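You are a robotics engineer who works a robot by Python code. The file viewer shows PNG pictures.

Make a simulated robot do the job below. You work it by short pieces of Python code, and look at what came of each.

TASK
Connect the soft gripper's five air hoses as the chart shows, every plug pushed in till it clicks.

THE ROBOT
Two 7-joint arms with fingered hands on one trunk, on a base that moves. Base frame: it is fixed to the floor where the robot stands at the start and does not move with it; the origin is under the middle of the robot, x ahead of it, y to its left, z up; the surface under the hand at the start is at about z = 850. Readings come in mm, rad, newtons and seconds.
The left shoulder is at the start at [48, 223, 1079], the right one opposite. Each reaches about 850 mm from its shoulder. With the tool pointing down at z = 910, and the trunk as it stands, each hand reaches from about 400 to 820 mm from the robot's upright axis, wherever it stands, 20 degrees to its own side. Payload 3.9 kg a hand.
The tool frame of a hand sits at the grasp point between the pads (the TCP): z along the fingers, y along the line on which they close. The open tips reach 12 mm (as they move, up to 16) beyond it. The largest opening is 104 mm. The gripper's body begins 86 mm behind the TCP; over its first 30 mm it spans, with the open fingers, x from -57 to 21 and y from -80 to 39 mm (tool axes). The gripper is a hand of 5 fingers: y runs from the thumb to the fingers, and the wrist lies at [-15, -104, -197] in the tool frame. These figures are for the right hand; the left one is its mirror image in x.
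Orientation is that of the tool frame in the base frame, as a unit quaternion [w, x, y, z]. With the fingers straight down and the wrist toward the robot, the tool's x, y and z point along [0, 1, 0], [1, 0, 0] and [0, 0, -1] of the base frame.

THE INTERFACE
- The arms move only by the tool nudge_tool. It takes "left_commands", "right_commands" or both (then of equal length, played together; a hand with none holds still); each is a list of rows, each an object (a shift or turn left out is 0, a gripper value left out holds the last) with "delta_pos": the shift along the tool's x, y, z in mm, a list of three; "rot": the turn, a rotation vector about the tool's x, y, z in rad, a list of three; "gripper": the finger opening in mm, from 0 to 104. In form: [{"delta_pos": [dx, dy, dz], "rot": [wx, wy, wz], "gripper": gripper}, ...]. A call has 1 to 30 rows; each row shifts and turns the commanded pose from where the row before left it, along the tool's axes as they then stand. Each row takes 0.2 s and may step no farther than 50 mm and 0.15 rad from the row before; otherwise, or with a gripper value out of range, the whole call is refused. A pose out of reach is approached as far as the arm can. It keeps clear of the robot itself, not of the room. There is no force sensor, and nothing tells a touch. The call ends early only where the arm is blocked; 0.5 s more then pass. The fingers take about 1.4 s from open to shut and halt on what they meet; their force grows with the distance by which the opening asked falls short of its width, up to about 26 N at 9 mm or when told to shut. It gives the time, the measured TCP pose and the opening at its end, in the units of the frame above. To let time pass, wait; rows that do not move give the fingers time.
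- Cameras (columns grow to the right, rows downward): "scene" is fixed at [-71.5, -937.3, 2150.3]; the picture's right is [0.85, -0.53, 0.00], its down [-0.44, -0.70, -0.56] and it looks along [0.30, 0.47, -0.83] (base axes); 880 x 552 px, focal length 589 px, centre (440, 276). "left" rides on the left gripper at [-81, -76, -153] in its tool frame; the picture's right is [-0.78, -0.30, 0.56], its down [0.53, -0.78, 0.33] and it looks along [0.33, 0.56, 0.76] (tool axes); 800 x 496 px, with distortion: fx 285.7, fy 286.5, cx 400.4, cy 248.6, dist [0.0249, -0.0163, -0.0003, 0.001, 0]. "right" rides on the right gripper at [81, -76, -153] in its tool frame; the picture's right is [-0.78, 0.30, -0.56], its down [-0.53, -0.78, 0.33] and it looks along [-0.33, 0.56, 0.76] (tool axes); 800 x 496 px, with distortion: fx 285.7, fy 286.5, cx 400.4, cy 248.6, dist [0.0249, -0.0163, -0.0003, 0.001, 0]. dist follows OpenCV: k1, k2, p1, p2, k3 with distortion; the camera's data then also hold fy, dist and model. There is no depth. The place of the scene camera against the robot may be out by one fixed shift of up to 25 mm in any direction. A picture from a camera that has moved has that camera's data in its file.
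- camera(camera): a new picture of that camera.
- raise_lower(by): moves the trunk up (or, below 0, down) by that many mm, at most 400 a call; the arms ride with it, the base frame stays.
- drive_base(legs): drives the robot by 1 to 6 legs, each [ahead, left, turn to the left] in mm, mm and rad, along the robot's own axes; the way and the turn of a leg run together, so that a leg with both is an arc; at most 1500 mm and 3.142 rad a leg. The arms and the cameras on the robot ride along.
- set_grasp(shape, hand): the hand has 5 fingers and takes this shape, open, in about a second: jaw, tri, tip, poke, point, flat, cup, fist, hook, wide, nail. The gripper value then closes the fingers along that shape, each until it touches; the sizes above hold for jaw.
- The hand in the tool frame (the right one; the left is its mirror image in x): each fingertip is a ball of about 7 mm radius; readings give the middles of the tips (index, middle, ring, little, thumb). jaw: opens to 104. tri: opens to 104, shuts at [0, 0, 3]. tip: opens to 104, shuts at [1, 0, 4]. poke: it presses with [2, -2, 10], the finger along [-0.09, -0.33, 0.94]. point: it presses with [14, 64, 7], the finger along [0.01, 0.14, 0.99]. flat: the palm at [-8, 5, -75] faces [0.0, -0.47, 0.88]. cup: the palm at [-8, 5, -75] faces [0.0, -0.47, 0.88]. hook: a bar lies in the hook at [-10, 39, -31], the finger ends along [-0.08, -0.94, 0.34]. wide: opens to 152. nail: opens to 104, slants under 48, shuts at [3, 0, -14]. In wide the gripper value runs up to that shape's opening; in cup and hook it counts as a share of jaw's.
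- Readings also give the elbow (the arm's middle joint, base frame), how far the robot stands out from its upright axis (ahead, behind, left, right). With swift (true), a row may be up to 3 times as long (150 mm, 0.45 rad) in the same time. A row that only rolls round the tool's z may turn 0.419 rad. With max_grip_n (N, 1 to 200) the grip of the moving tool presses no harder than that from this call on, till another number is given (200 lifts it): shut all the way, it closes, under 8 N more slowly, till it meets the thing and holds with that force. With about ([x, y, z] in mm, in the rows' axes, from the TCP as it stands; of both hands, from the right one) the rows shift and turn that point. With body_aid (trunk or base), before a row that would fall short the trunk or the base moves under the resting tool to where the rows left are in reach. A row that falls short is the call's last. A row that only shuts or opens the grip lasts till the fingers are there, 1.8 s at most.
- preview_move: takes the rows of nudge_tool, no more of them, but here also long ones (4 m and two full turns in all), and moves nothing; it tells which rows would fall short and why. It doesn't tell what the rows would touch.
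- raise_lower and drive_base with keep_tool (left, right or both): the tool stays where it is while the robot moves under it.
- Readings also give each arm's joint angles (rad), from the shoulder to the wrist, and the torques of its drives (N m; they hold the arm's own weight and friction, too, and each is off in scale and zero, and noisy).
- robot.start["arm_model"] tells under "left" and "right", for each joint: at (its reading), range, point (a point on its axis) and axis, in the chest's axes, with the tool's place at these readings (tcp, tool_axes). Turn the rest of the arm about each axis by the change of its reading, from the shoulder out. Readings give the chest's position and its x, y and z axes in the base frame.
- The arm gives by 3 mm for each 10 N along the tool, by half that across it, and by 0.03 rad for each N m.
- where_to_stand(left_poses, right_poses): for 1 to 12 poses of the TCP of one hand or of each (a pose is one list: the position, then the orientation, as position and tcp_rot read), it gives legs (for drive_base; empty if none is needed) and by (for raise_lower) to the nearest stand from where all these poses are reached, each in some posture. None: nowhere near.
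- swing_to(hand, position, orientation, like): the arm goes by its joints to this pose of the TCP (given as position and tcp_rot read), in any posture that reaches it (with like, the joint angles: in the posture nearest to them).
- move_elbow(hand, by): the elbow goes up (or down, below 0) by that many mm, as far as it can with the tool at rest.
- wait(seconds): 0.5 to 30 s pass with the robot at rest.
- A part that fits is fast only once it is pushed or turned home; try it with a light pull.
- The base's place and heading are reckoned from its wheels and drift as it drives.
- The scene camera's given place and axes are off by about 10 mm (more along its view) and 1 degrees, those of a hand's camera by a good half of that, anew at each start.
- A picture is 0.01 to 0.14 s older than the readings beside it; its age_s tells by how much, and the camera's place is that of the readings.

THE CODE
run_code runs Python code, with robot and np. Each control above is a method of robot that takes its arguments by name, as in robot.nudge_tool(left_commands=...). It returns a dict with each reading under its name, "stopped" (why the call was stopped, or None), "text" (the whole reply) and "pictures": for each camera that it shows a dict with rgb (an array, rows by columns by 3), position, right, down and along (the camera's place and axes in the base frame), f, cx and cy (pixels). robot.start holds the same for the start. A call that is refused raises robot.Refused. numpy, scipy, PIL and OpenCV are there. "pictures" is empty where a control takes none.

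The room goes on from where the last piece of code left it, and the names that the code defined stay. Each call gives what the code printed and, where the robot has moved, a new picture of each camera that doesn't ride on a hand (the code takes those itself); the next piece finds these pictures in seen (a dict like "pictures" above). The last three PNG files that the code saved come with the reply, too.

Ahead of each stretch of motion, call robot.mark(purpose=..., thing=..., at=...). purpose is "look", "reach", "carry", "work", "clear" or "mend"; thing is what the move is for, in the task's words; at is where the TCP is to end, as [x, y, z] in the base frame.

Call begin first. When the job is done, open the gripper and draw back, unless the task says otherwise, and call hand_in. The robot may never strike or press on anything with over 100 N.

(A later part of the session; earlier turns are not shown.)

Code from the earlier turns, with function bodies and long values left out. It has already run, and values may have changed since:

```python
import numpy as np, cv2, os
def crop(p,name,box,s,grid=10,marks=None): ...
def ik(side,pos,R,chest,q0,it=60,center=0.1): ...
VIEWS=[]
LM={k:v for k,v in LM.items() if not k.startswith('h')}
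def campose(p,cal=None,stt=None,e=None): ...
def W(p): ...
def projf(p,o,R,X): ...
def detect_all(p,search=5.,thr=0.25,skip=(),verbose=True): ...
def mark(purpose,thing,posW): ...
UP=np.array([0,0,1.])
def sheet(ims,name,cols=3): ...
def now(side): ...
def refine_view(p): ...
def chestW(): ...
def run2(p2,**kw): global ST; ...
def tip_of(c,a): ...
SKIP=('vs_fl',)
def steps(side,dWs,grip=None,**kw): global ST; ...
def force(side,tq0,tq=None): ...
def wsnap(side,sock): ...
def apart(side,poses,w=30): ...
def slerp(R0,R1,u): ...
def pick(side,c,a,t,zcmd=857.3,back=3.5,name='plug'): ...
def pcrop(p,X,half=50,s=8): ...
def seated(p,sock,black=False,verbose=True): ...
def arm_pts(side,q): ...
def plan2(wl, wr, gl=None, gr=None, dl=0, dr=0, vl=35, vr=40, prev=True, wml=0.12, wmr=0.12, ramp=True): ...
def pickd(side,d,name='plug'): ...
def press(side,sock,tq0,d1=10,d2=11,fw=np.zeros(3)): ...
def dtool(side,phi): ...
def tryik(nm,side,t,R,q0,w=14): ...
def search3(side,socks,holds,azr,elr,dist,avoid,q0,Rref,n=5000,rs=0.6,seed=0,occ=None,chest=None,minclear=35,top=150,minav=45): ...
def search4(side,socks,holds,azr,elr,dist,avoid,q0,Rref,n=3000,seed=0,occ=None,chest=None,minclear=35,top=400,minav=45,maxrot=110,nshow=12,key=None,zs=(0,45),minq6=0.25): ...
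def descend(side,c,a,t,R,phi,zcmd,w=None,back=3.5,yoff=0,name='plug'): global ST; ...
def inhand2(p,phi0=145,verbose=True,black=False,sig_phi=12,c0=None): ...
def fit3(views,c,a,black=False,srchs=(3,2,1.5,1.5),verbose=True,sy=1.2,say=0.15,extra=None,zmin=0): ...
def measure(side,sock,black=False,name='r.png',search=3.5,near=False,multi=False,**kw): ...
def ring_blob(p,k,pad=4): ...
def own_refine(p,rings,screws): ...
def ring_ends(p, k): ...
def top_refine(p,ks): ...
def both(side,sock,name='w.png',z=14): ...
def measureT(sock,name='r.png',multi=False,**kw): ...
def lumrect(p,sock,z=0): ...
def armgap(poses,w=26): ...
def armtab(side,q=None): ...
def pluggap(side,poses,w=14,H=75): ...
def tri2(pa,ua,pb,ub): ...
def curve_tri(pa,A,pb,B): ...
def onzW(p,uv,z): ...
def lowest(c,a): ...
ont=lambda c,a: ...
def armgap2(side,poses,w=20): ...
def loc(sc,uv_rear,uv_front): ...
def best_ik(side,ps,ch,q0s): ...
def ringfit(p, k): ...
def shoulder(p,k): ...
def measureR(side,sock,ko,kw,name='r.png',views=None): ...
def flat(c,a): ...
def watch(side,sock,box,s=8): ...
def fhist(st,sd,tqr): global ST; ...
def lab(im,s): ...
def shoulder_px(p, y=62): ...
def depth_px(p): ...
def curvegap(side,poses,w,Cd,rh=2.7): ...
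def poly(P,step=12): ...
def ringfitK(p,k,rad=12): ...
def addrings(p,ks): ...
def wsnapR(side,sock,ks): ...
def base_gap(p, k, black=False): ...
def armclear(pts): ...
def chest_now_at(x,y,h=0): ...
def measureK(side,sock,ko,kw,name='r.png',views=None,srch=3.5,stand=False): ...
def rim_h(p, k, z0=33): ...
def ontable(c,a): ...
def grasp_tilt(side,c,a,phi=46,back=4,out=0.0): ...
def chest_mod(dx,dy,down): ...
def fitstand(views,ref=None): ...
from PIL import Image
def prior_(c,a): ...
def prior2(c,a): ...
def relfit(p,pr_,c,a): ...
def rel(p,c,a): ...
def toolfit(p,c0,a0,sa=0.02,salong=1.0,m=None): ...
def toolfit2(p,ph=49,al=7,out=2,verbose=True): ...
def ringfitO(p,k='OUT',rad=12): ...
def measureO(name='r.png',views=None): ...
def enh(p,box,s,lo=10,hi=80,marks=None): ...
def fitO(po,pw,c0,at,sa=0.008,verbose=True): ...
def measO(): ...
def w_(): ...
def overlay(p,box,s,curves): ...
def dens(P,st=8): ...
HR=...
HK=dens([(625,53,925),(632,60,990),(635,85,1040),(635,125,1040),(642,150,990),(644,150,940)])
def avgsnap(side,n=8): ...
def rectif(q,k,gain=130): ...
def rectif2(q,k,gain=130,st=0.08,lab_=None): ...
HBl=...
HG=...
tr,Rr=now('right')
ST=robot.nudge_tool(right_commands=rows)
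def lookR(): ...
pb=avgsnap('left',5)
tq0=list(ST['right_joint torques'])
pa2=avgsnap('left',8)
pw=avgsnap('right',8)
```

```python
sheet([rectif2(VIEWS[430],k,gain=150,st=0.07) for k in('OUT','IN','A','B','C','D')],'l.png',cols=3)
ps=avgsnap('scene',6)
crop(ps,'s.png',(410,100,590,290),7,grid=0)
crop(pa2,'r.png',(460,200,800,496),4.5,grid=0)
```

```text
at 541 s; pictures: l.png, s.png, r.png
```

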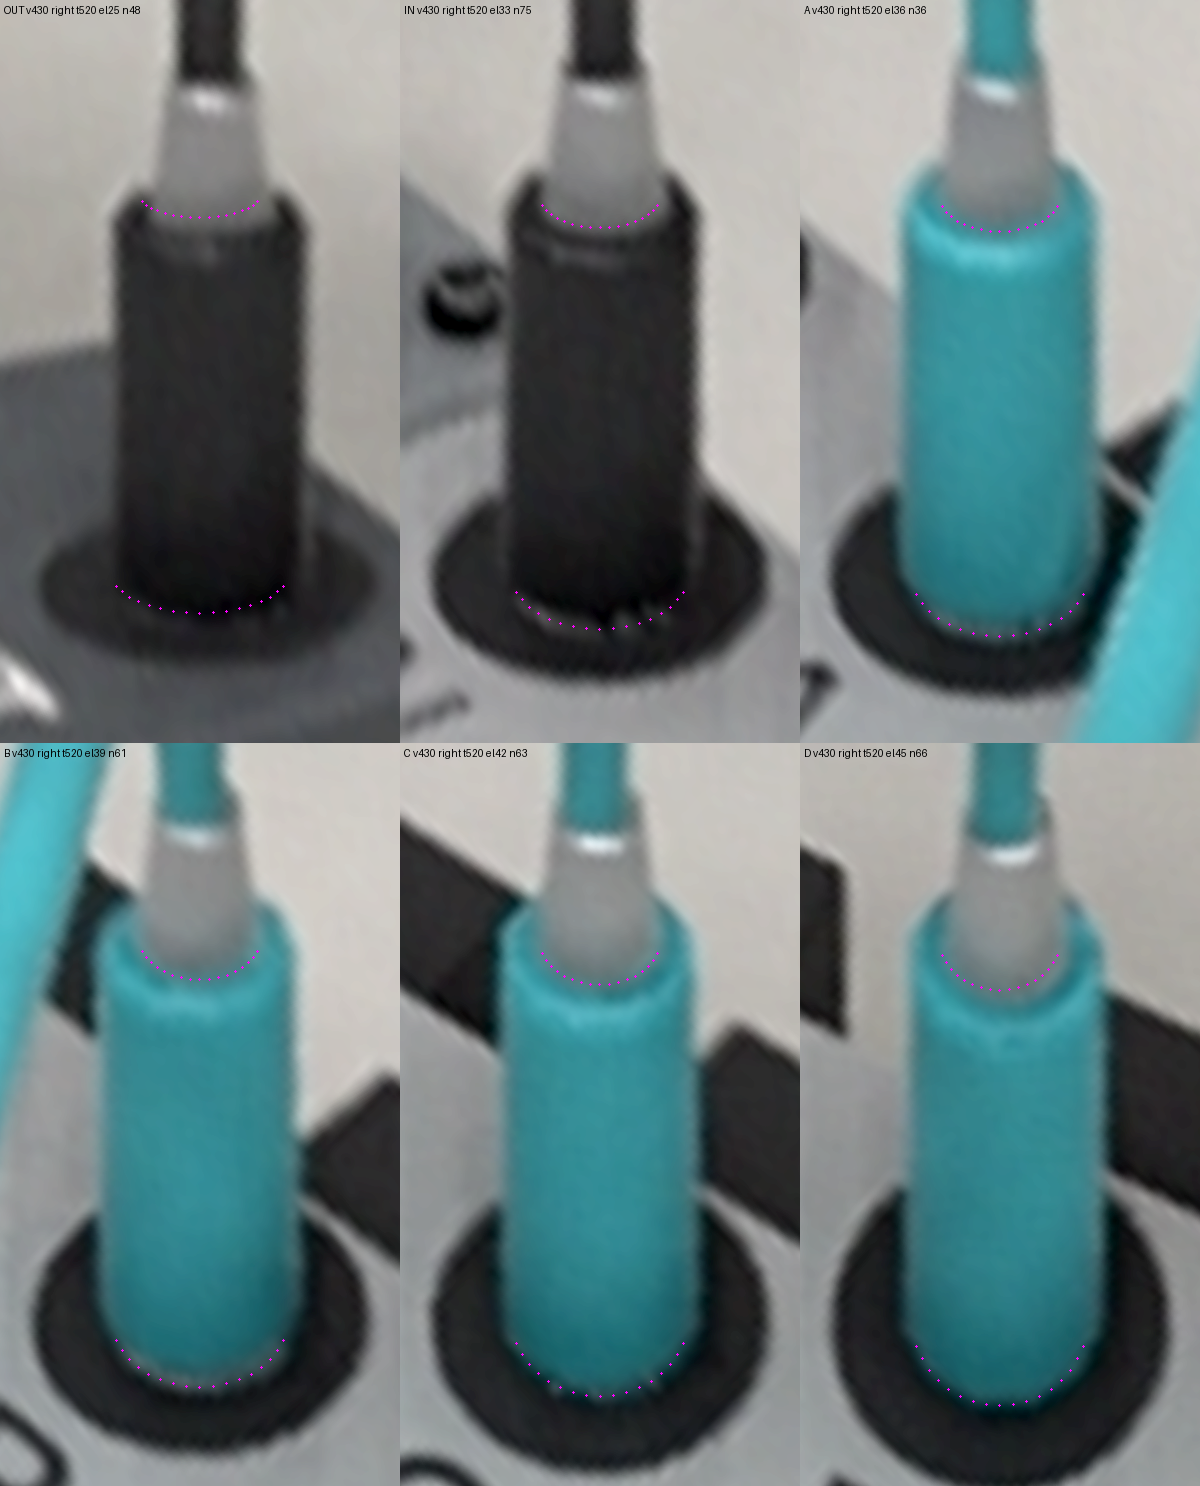

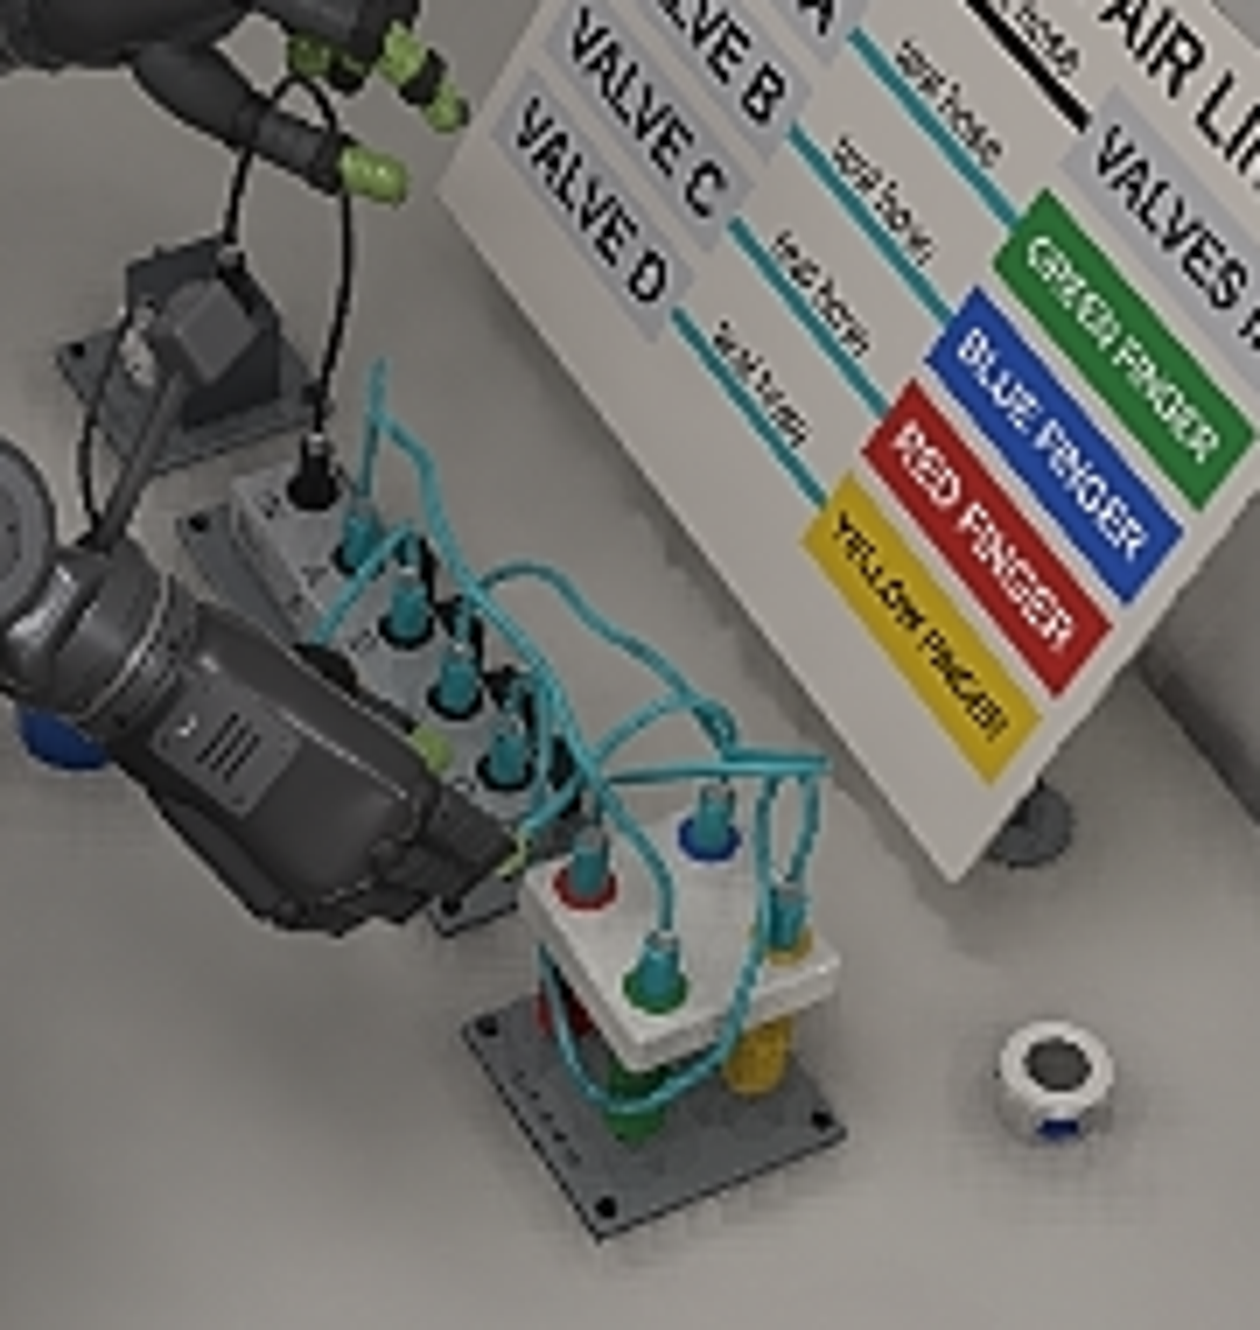

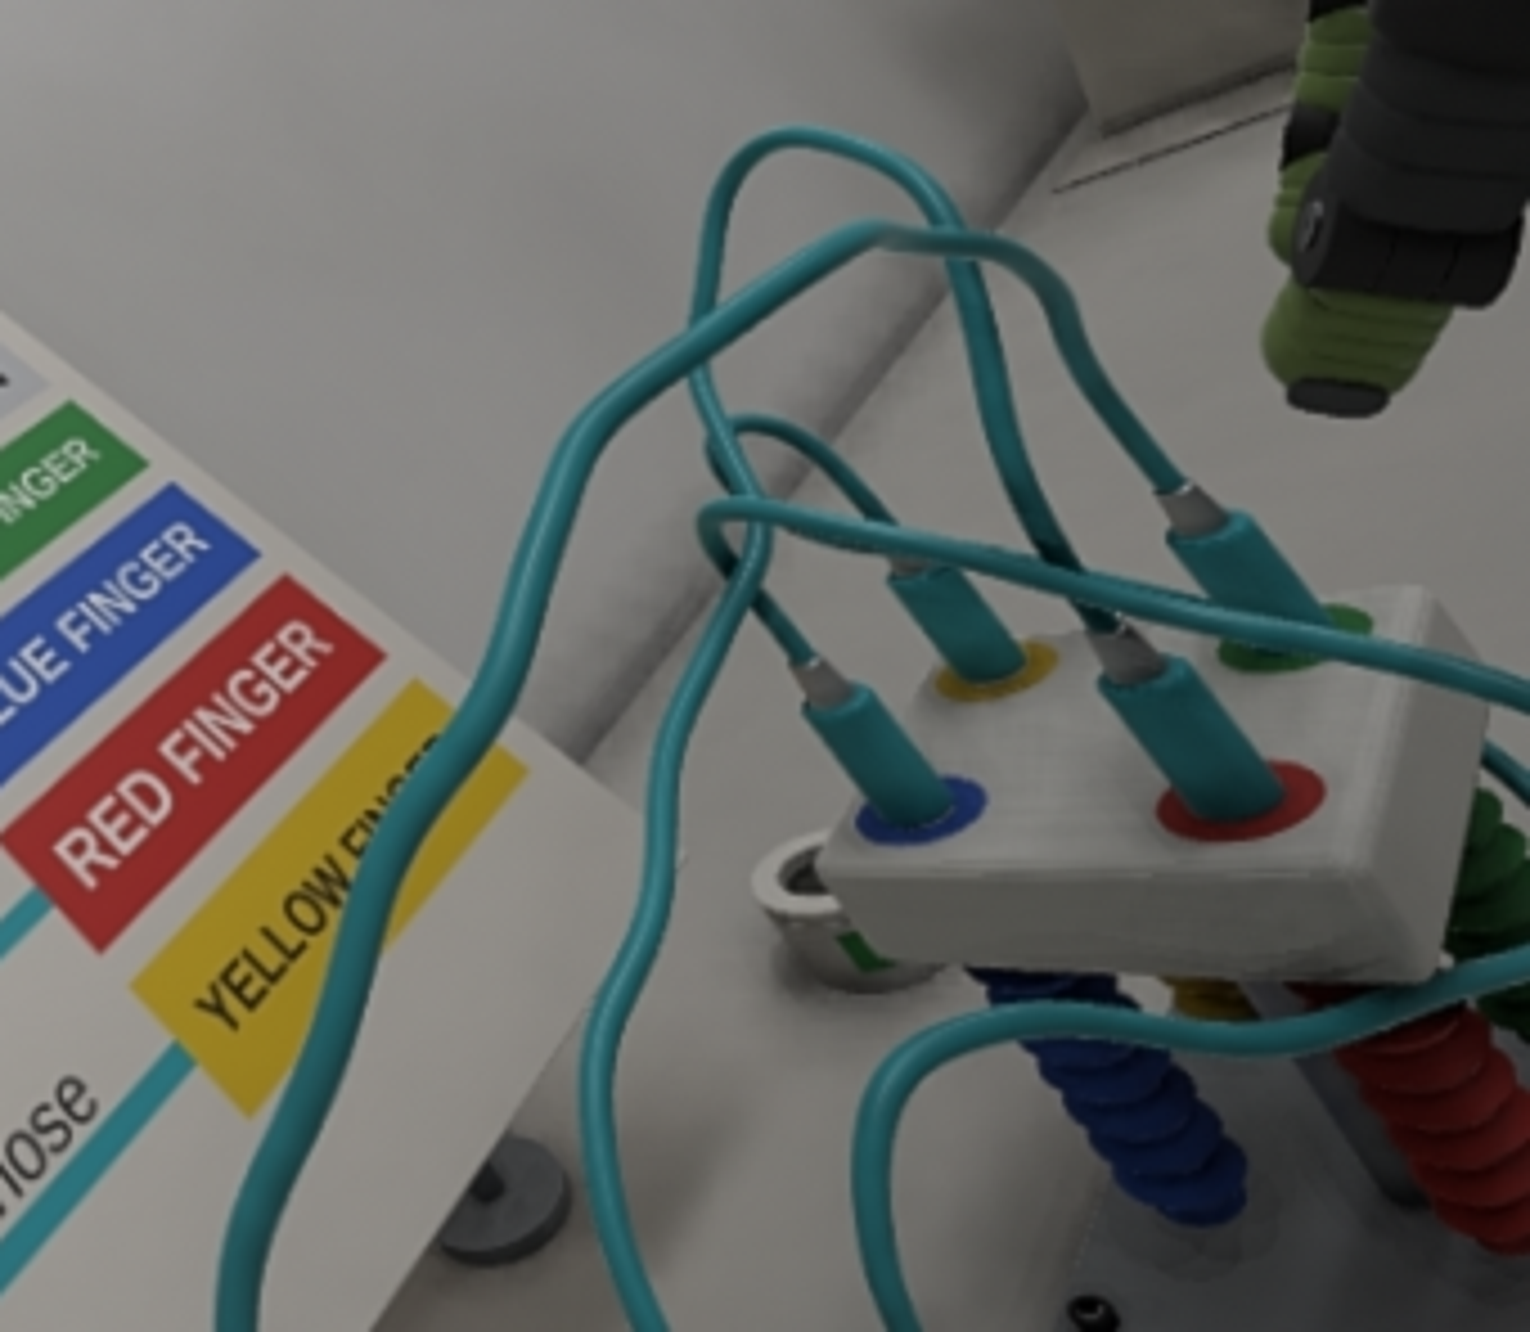

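```python
for q in VIEWS[150:]:
    if q['cam']=='scene': continue
    o,R=campose(q);s=''
    for k in('A','B','C','D'):
        uv,Xc=projf(q,o,R,np.array([LM[k],LM[k]+UP*33]))
        if Xc[:,2].min()<50 or uv.min()<12 or uv[:,0].max()>788 or uv[:,1].max()>484: continue
        res=np.linalg.norm(uv[1]-uv[0])/33
        if res>0.75:
            r_=ringfitK(q,k);d=o-LM[k]
            if r_ and r_[1]>35: s+=f' {k}:{res:.2f}({r_[1]},az{np.degrees(np.arctan2(d[1],d[0])):.0f},el{np.degrees(np.arcsin(d[2]/np.linalg.norm(d))):.0f})'
    if s and not(393<q['id']<428 and q['cam']=='right'): print(q['id'],q['cam'],round(q['state']['t']),s)
```

```text
az-154,el38) D:1.28(61,az-162,el40)
230 left 312  A:1.25(82,az-169,el24) B:1.17(62,az-176,el24) C:1.11(65,az176,el25) D:1.07(61,az169,el25)
232 left 315  A:1.40(79,az-169,el21) B:1.32(62,az-176,el22) C:1.25(63,az177,el22) D:1.19(64,az170,el22)
233 left 316  A:1.18(70,az-169,el26) B:1.10(69,az-176,el26) C:1.05(68,az177,el27) D:1.00(65,az170,el27)
234 left 318  A:1.25(73,az-169,el24) B:1.18(65,az-176,el25) C:1.11(63,az177,el25) D:1.06(63,az170,el25)
235 left 321  A:1.43(65,az-170,el21) B:1.34(63,az-177,el22) C:1.26(66,az176,el22) D:1.19(62,az169,el22)
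236 left 324  B:1.46(66,az-130,el19) C:1.49(64,az-133,el21) D:1.46(60,az-138,el23)
237 left 327  B:1.38(47,az-130,el22) C:1.37(61,az-134,el23) D:1.32(58,az-138,el26)
240 left 332  B:1.72(66,az-166,el34) C:1.76(66,az-175,el35)
247 left 342  B:1.72(66,az-166,el34) C:1.76(67,az-175,el35)
249 left 343  B:1.72(65,az-166,el34) C:1.76(67,az-175,el35)
251 left 344  B:1.72(65,az-166,el34) C:1.76(67,az-175,el35)
253 left 346  B:1.71(66,az-166,el34) C:1.76(66,az-175,el35)
255 left 347  B:1.71(62,az-166,el34) C:1.75(65,az-175,el35) D:1.77(36,az177,el35)
256 left 348  B:1.72(65,az-166,el34) C:1.76(67,az-174,el35)
258 left 350  B:1.73(64,az-166,el34) C:1.77(67,az-174,el35)
260 left 353  B:1.72(64,az-166,el34) C:1.76(64,az-174,el35)
263 left 354  B:1.72(65,az-166,el34) C:1.76(68,az-174,el35) D:1.79(41,az176,el35)
265 left 357  B:1.72(64,az-166,el34) C:1.76(65,az-174,el35) D:1.79(41,az177,el35)
269 left 357  B:1.72(64,az-166,el34) C:1.76(66,az-174,el35) D:1.79(41,az177,el35)
282 left 376  B:1.72(66,az-166,el34) C:1.76(67,az-175,el35)
284 left 377  B:1.72(67,az-166,el34) C:1.76(67,az-175,el35)
286 left 379  B:1.72(65,az-166,el34) C:1.76(68,az-175,el35)
288 left 381  B:1.72(66,az-166,el34) C:1.76(69,az-175,el35)
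290 left 382  B:1.72(65,az-166,el34) C:1.76(66,az-174,el35)
291 left 383  B:1.72(64,az-166,el34) C:1.76(63,az-175,el35)
293 left 383  B:1.72(63,az-166,el34) C:1.76(64,az-175,el35)
295 left 386  B:1.72(66,az-166,el34) C:1.76(67,az-175,el35)
297 left 389  B:1.72(67,az-166,el34) C:1.76(67,az-175,el35)
298 left 389  B:1.72(64,az-166,el34) C:1.76(64,az-175,el35)
299 left 389  B:1.72(63,az-166,el34) C:1.77(65,az-175,el35)
300 left 390  B:1.72(61,az-166,el34) C:1.77(63,az-174,el35)
302 left 394  B:1.72(65,az-166,el34) C:1.76(67,az-175,el35)
304 left 398  B:1.72(66,az-166,el34) C:1.76(68,az-175,el35)
305 left 398  B:1.72(63,az-166,el34) C:1.76(64,az-175,el35)
306 left 399  B:1.72(64,az-166,el34) C:1.76(65,az-175,el35)
307 left 400  B:1.72(63,az-166,el34) C:1.76(61,az-174,el35)
308 left 400  B:1.71(63,az-166,el34) C:1.75(64,az-174,el35)
309 left 401  B:1.71(67,az-166,el34) C:1.75(68,az-174,el35)
310 left 402  B:1.73(66,az-166,el34) C:1.77(66,az-175,el35)
311 left 403  B:1.72(65,az-166,el34) C:1.77(65,az-175,el35)
312 left 404  B:1.72(65,az-166,el34) C:1.77(66,az-175,el35)
313 left 406  B:1.72(65,az-166,el34) C:1.77(65,az-175,el35)
315 left 406  B:1.72(65,az-166,el34) C:1.76(68,az-175,el35)
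317 left 407  B:1.72(65,az-166,el34) C:1.76(68,az-175,el35)
318 left 408  B:1.72(66,az-166,el34) C:1.77(67,az-175,el35)
319 left 409  B:1.72(62,az-166,el34) C:1.76(65,az-175,el35)
320 left 410  B:1.71(62,az-166,el34) C:1.76(62,az-175,el35)
321 left 411  B:1.71(62,az-166,el34) C:1.76(64,az-175,el35)
322 left 412  B:1.71(62,az-166,el34) C:1.76(65,az-175,el35)
323 left 413  B:1.71(61,az-166,el34) C:1.76(64,az-174,el35)
324 left 414  B:1.72(61,az-166,el34) C:1.76(62,az-175,el35)
325 left 416  B:1.72(62,az-166,el34) C:1.76(62,az-175,el35)
326 left 417  B:1.71(65,az-166,el34) C:1.75(67,az-174,el35)
327 left 418  B:1.73(63,az-166,el34) C:1.77(63,az-174,el35)
328 left 419  B:1.73(61,az-166,el34) C:1.77(63,az-174,el35)
331 left 421  B:1.71(65,az-166,el34) C:1.76(67,az-175,el35)
334 right 425  A:1.26(58,az-135,el35) B:1.34(61,az-141,el39) C:1.43(63,az-149,el42) D:1.52(66,az-158,el45)
337 left 434  C:0.79(64,az137,el62)
338 right 434  A:1.26(60,az-135,el36) B:1.34(61,az-141,el39) C:1.43(63,az-149,el42) D:1.52(65,az-158,el45)
340 left 436  C:0.79(65,az137,el64) D:1.12(36,az121,el57)
341 right 436  A:1.26(51,az-135,el36) B:1.34(61,az-141,el39) C:1.43(63,az-149,el42) D:1.52(65,az-158,el45)
342 left 437  C:0.84(65,az136,el63)
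343 right 437  A:1.26(48,az-135,el36) B:1.34(61,az-141,el39) C:1.43(63,az-148,el42) D:1.52(65,az-158,el45)
344 right 438  A:1.26(41,az-135,el35) B:1.34(64,az-141,el39) C:1.43(63,az-148,el42) D:1.52(64,az-157,el45)
345 right 439  B:1.33(59,az-141,el39) C:1.42(58,az-148,el42) D:1.51(54,az-158,el45)
346 right 439  B:1.34(61,az-141,el39) C:1.42(64,az-149,el42) D:1.51(68,az-158,el45)
347 right 440  B:1.34(60,az-141,el39) C:1.43(62,az-148,el42) D:1.52(65,az-157,el45)
348 right 443  A:1.26(37,az-135,el36) B:1.34(61,az-141,el39) C:1.43(63,az-148,el42) D:1.52(67,az-158,el45)
349 left 443  C:0.82(63,az135,el60)
351 right 453  A:1.27(38,az-135,el36) B:1.35(62,az-141,el39) C:1.44(62,az-149,el42) D:1.53(67,az-158,el45)
356 right 457  A:1.27(41,az-135,el35) B:1.35(61,az-141,el39) C:1.44(64,az-148,el42) D:1.53(64,az-157,el45)
363 right 468  A:1.27(37,az-135,el35) B:1.35(61,az-141,el39) C:1.44(63,az-148,el42) D:1.53(67,az-157,el45)
364 left 469  A:0.91(67,az-172,el60) B:1.01(67,az165,el60)
365 right 469  A:1.27(37,az-135,el35) B:1.35(61,az-141,el39) C:1.44(63,az-148,el42) D:1.53(66,az-158,el45)
366 left 470  A:0.95(69,az-171,el59) B:1.05(67,az165,el59)
367 right 470  A:1.27(38,az-135,el35) B:1.35(62,az-141,el39) C:1.44(63,az-148,el42) D:1.53(67,az-158,el45)
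368 left 472  A:1.01(68,az-172,el57) B:1.12(68,az166,el58)
369 right 472  A:1.26(37,az-135,el35) B:1.35(61,az-141,el39) C:1.44(63,az-148,el42) D:1.53(66,az-158,el45)
370 right 472  A:1.27(38,az-135,el35) B:1.35(61,az-141,el39) C:1.44(63,az-148,el42) D:1.53(66,az-157,el45)
371 right 473  A:1.26(39,az-135,el36) B:1.35(64,az-141,el39) C:1.43(62,az-148,el42) D:1.53(61,az-157,el45)
372 left 473  A:1.13(67,az-172,el54) B:1.29(68,az166,el55)
373 right 473  A:1.26(38,az-135,el35) B:1.34(61,az-141,el39) C:1.43(64,az-149,el42) D:1.52(66,az-158,el45)
374 right 474  A:1.27(37,az-135,el35) B:1.35(61,az-141,el39) C:1.44(63,az-148,el42) D:1.54(66,az-157,el45)
375 right 477  A:1.27(38,az-135,el35) B:1.35(61,az-141,el39) C:1.44(63,az-148,el42) D:1.53(66,az-157,el45)
376 left 477  A:0.90(66,az-177,el55) B:1.01(68,az165,el55)
378 right 484  A:1.27(37,az-135,el36) B:1.35(61,az-141,el39) C:1.44(63,az-148,el42) D:1.54(66,az-158,el45)
381 right 485  A:1.27(38,az-135,el35) B:1.35(60,az-141,el39) C:1.44(62,az-148,el42) D:1.54(64,az-157,el45)
383 right 486  A:1.27(38,az-135,el35) B:1.35(60,az-141,el39) C:1.44(62,az-148,el42) D:1.54(63,az-157,el45)
385 right 489  A:1.27(38,az-135,el35) B:1.35(60,az-141,el39) C:1.44(62,az-148,el42) D:1.54(63,az-157,el45)
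387 right 489  A:1.27(38,az-135,el35) B:1.35(60,az-141,el39) C:1.44(62,az-148,el42) D:1.54(63,az-157,el45)
391 right 491  A:1.27(38,az-135,el35) B:1.36(60,az-141,el39) C:1.44(62,az-148,el42) D:1.54(63,az-157,el45)
392 left 494  A:0.80(46,az98,el47)
393 right 494  A:1.27(37,az-135,el36) B:1.35(61,az-141,el39) C:1.44(63,az-148,el42) D:1.54(67,az-158,el45)
395 left 497  A:1.14(58,az90,el46) B:1.25(40,az89,el41)
398 left 499  A:1.31(53,az90,el43) B:1.41(38,az89,el38)
410 left 509  A:0.78(55,az99,el48)
412 left 510  A:0.86(48,az101,el46) B:0.91(37,az98,el41)
414 left 511  A:0.88(50,az100,el45) B:0.93(36,az98,el40)
416 left 512  A:0.87(49,az100,el46) B:0.92(37,az98,el40)
418 left 513  A:0.85(50,az101,el46) B:0.91(39,az98,el41)
420 left 514  A:0.88(50,az101,el45) B:0.93(39,az98,el40)
424 left 515  A:0.92(52,az101,el44)
426 left 516  A:0.97(53,az101,el43)
428 left 518  A:0.93(52,az101,el44)
429 left 520  A:0.84(46,az96,el43)
430 right 520  A:1.27(36,az-135,el36) B:1.35(61,az-141,el39) C:1.44(63,az-148,el42) D:1.54(66,az-158,el45)
433 right 524  C:1.33(66,az-146,el48) D:1.38(67,az-155,el51)
436 right 524  B:1.27(39,az-139,el45) C:1.33(63,az-146,el48) D:1.38(66,az-155,el51)
438 right 528  A:0.86(60,az-154,el35) B:0.89(59,az-160,el36) C:0.93(39,az-166,el37) D:0.97(60,az-173,el38)
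at 541 s; pictures: none, as the robot has not moved
```

```python
sheet([rectif2(VIEWS[i],k,gain=150,st=0.08) for i,k in((235,'B'),(235,'C'),(235,'D'),(236,'B'),(236,'C'),(331,'B'),(331,'C'),(372,'B'),(398,'B'),(398,'IN'))],'l.png',cols=5)
sheet([rectif2(VIEWS[i],k,gain=150,st=0.08) for i,k in((344,'A'),(345,'A'),(346,'A'),(347,'A'),(348,'A'),(372,'A'),(395,'A'),(398,'A'),(428,'A'),(438,'A'))],'r.png',cols=5)
```

```text
at 541 s; pictures: l.png, r.png
```

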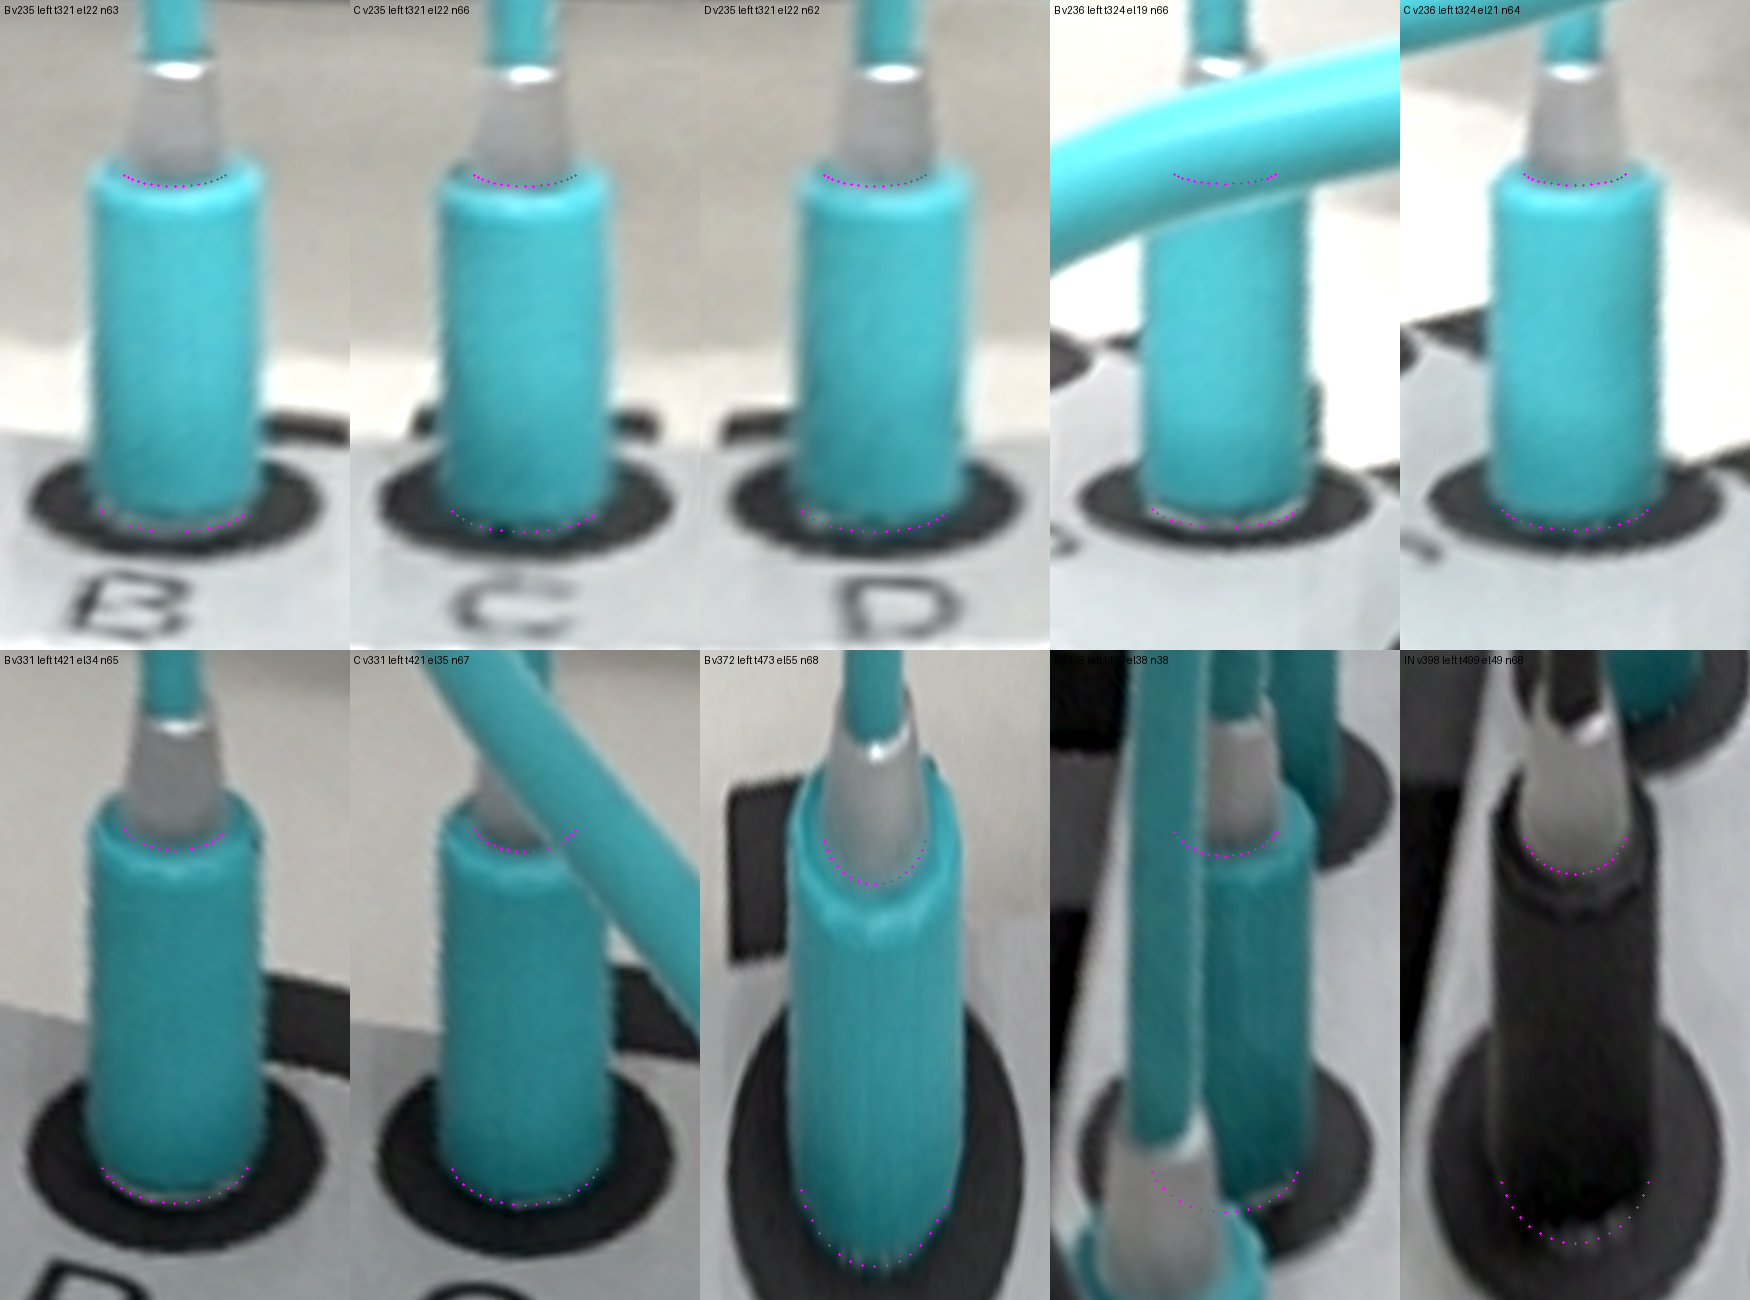

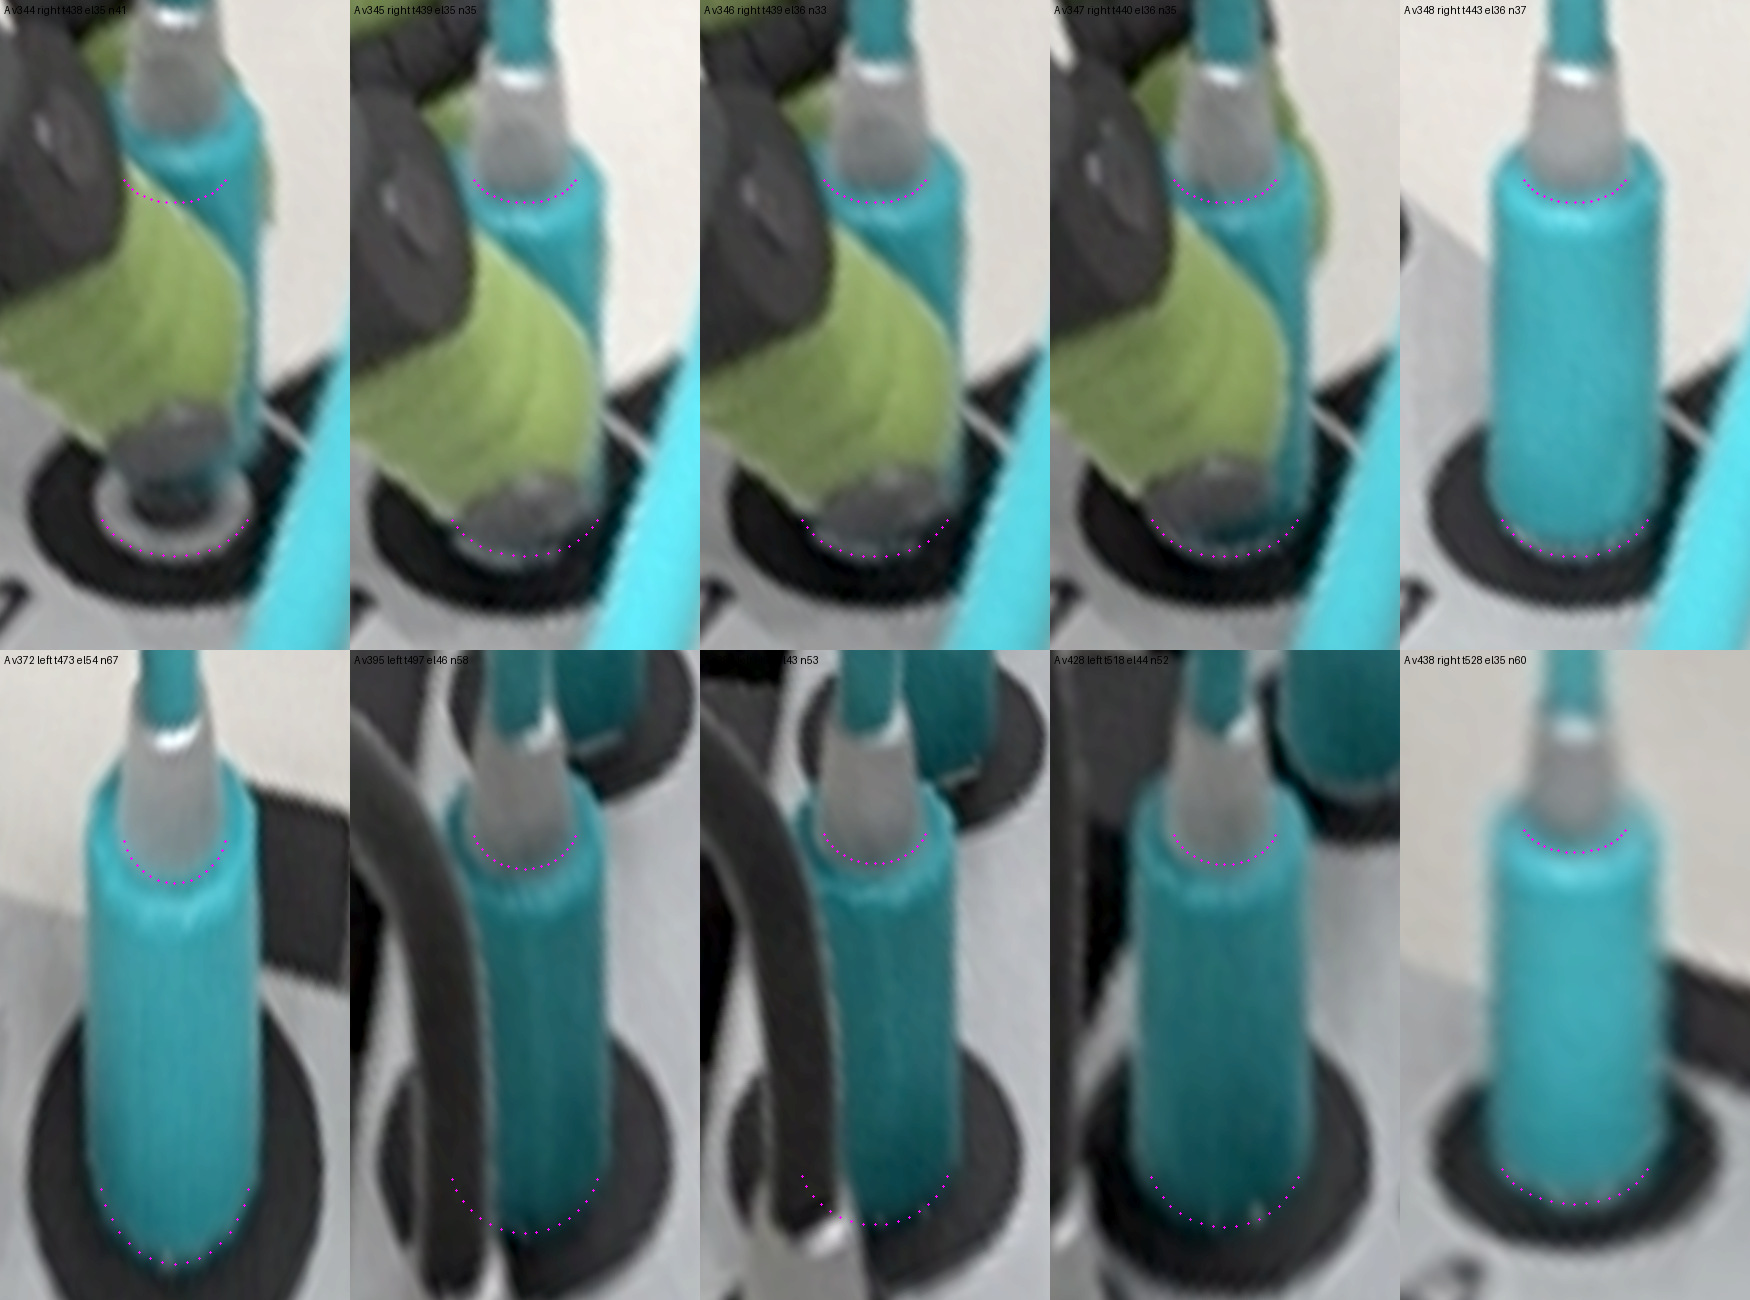

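```python
tl,Rl=now('left');tr2,Rr2=now('right')
wr=[(np.array([445,-240,1100.]),slerp(Rr2,Rr,0.2))];wl=[(tl+[-85,60,20],Rl)]
P2=plan2(wl,wr,gl=60,gr=60,vl=30,vr=25)
print({nm:(curvegap('right',P2[3],60,Cv)[0],curvegap('right',P2[3][-1:],60,Cv)[0],curvegap('left',P2[2],60,Cv)[0],curvegap('left',P2[2][-1:],60,Cv)[0]) for nm,Cv in(('green',HG),('red',HR),('blue',HBl),('black',HK))})
q=np.array(ST['left_joint angles']);ch=chestW();q,err,marg,pts=ik('left',*wl[-1],ch,q,it=25,center=0);print(pts[3].round(),armclear(pts))
```

```text
6 rows; L {} R {} hands apart 135 at 0
every row is in reach
{'green': (32, 93, 60, 127), 'red': (30, 75, 149, 219), 'blue': (59, 123, 136, 181), 'black': (271, 335, 109, 147)}
[ 165.  399. 1088.] 74.83043270347255
at 541 s; pictures: scene
```

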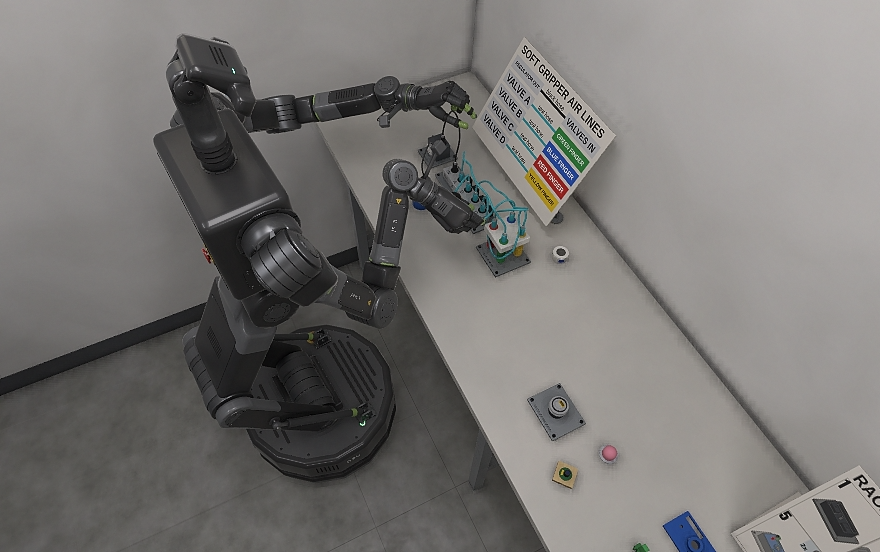

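```python
mark('clear','air hoses',wr[-1][0])
run2(P2)
po=avgsnap('left',4);pw=avgsnap('right',4);ps=avgsnap('scene',4)
s0=robot.start['pictures']['scene']
sheet([crop(s0,None,(380,30,700,520),2.6,grid=0),crop(ps,None,(380,30,700,520),2.6,grid=0)],'s.png')
Image.fromarray(po['rgb']).resize((1600,992),Image.LANCZOS).save('l.png')
Image.fromarray(pw['rgb']).resize((1600,992),Image.LANCZOS).save('r.png')
```

```text
left t 543.0 posW [ 518.4   38.  1167. ] w 59.2 tips [0.2, 37.0, 3.6] [1.1, -38.0, 3.4] q [ 0.58  0.82 -0.6   1.9   2.34 -0.3  -1.28] elbow [169.8, 390.4, 1085.7] stopped None
  err [-3.6  0.   1.7] [-5. -4. -1.]
right t 543.0 posW [ 444.2 -240.1 1099.2] w 58.9 tips [-0.1, 36.7, 4.2] [1.1, -37.5, 2.9] q [ 0.34  0.22 -0.67  2.39 -0.81 -1.91  1.55] elbow [151.2, -341.9, 970.8] stopped None
  err [-0.2  1.5 -0.1] [-0. -2.  2.]
at 543 s; pictures: scene, s.png, l.png, r.png
```

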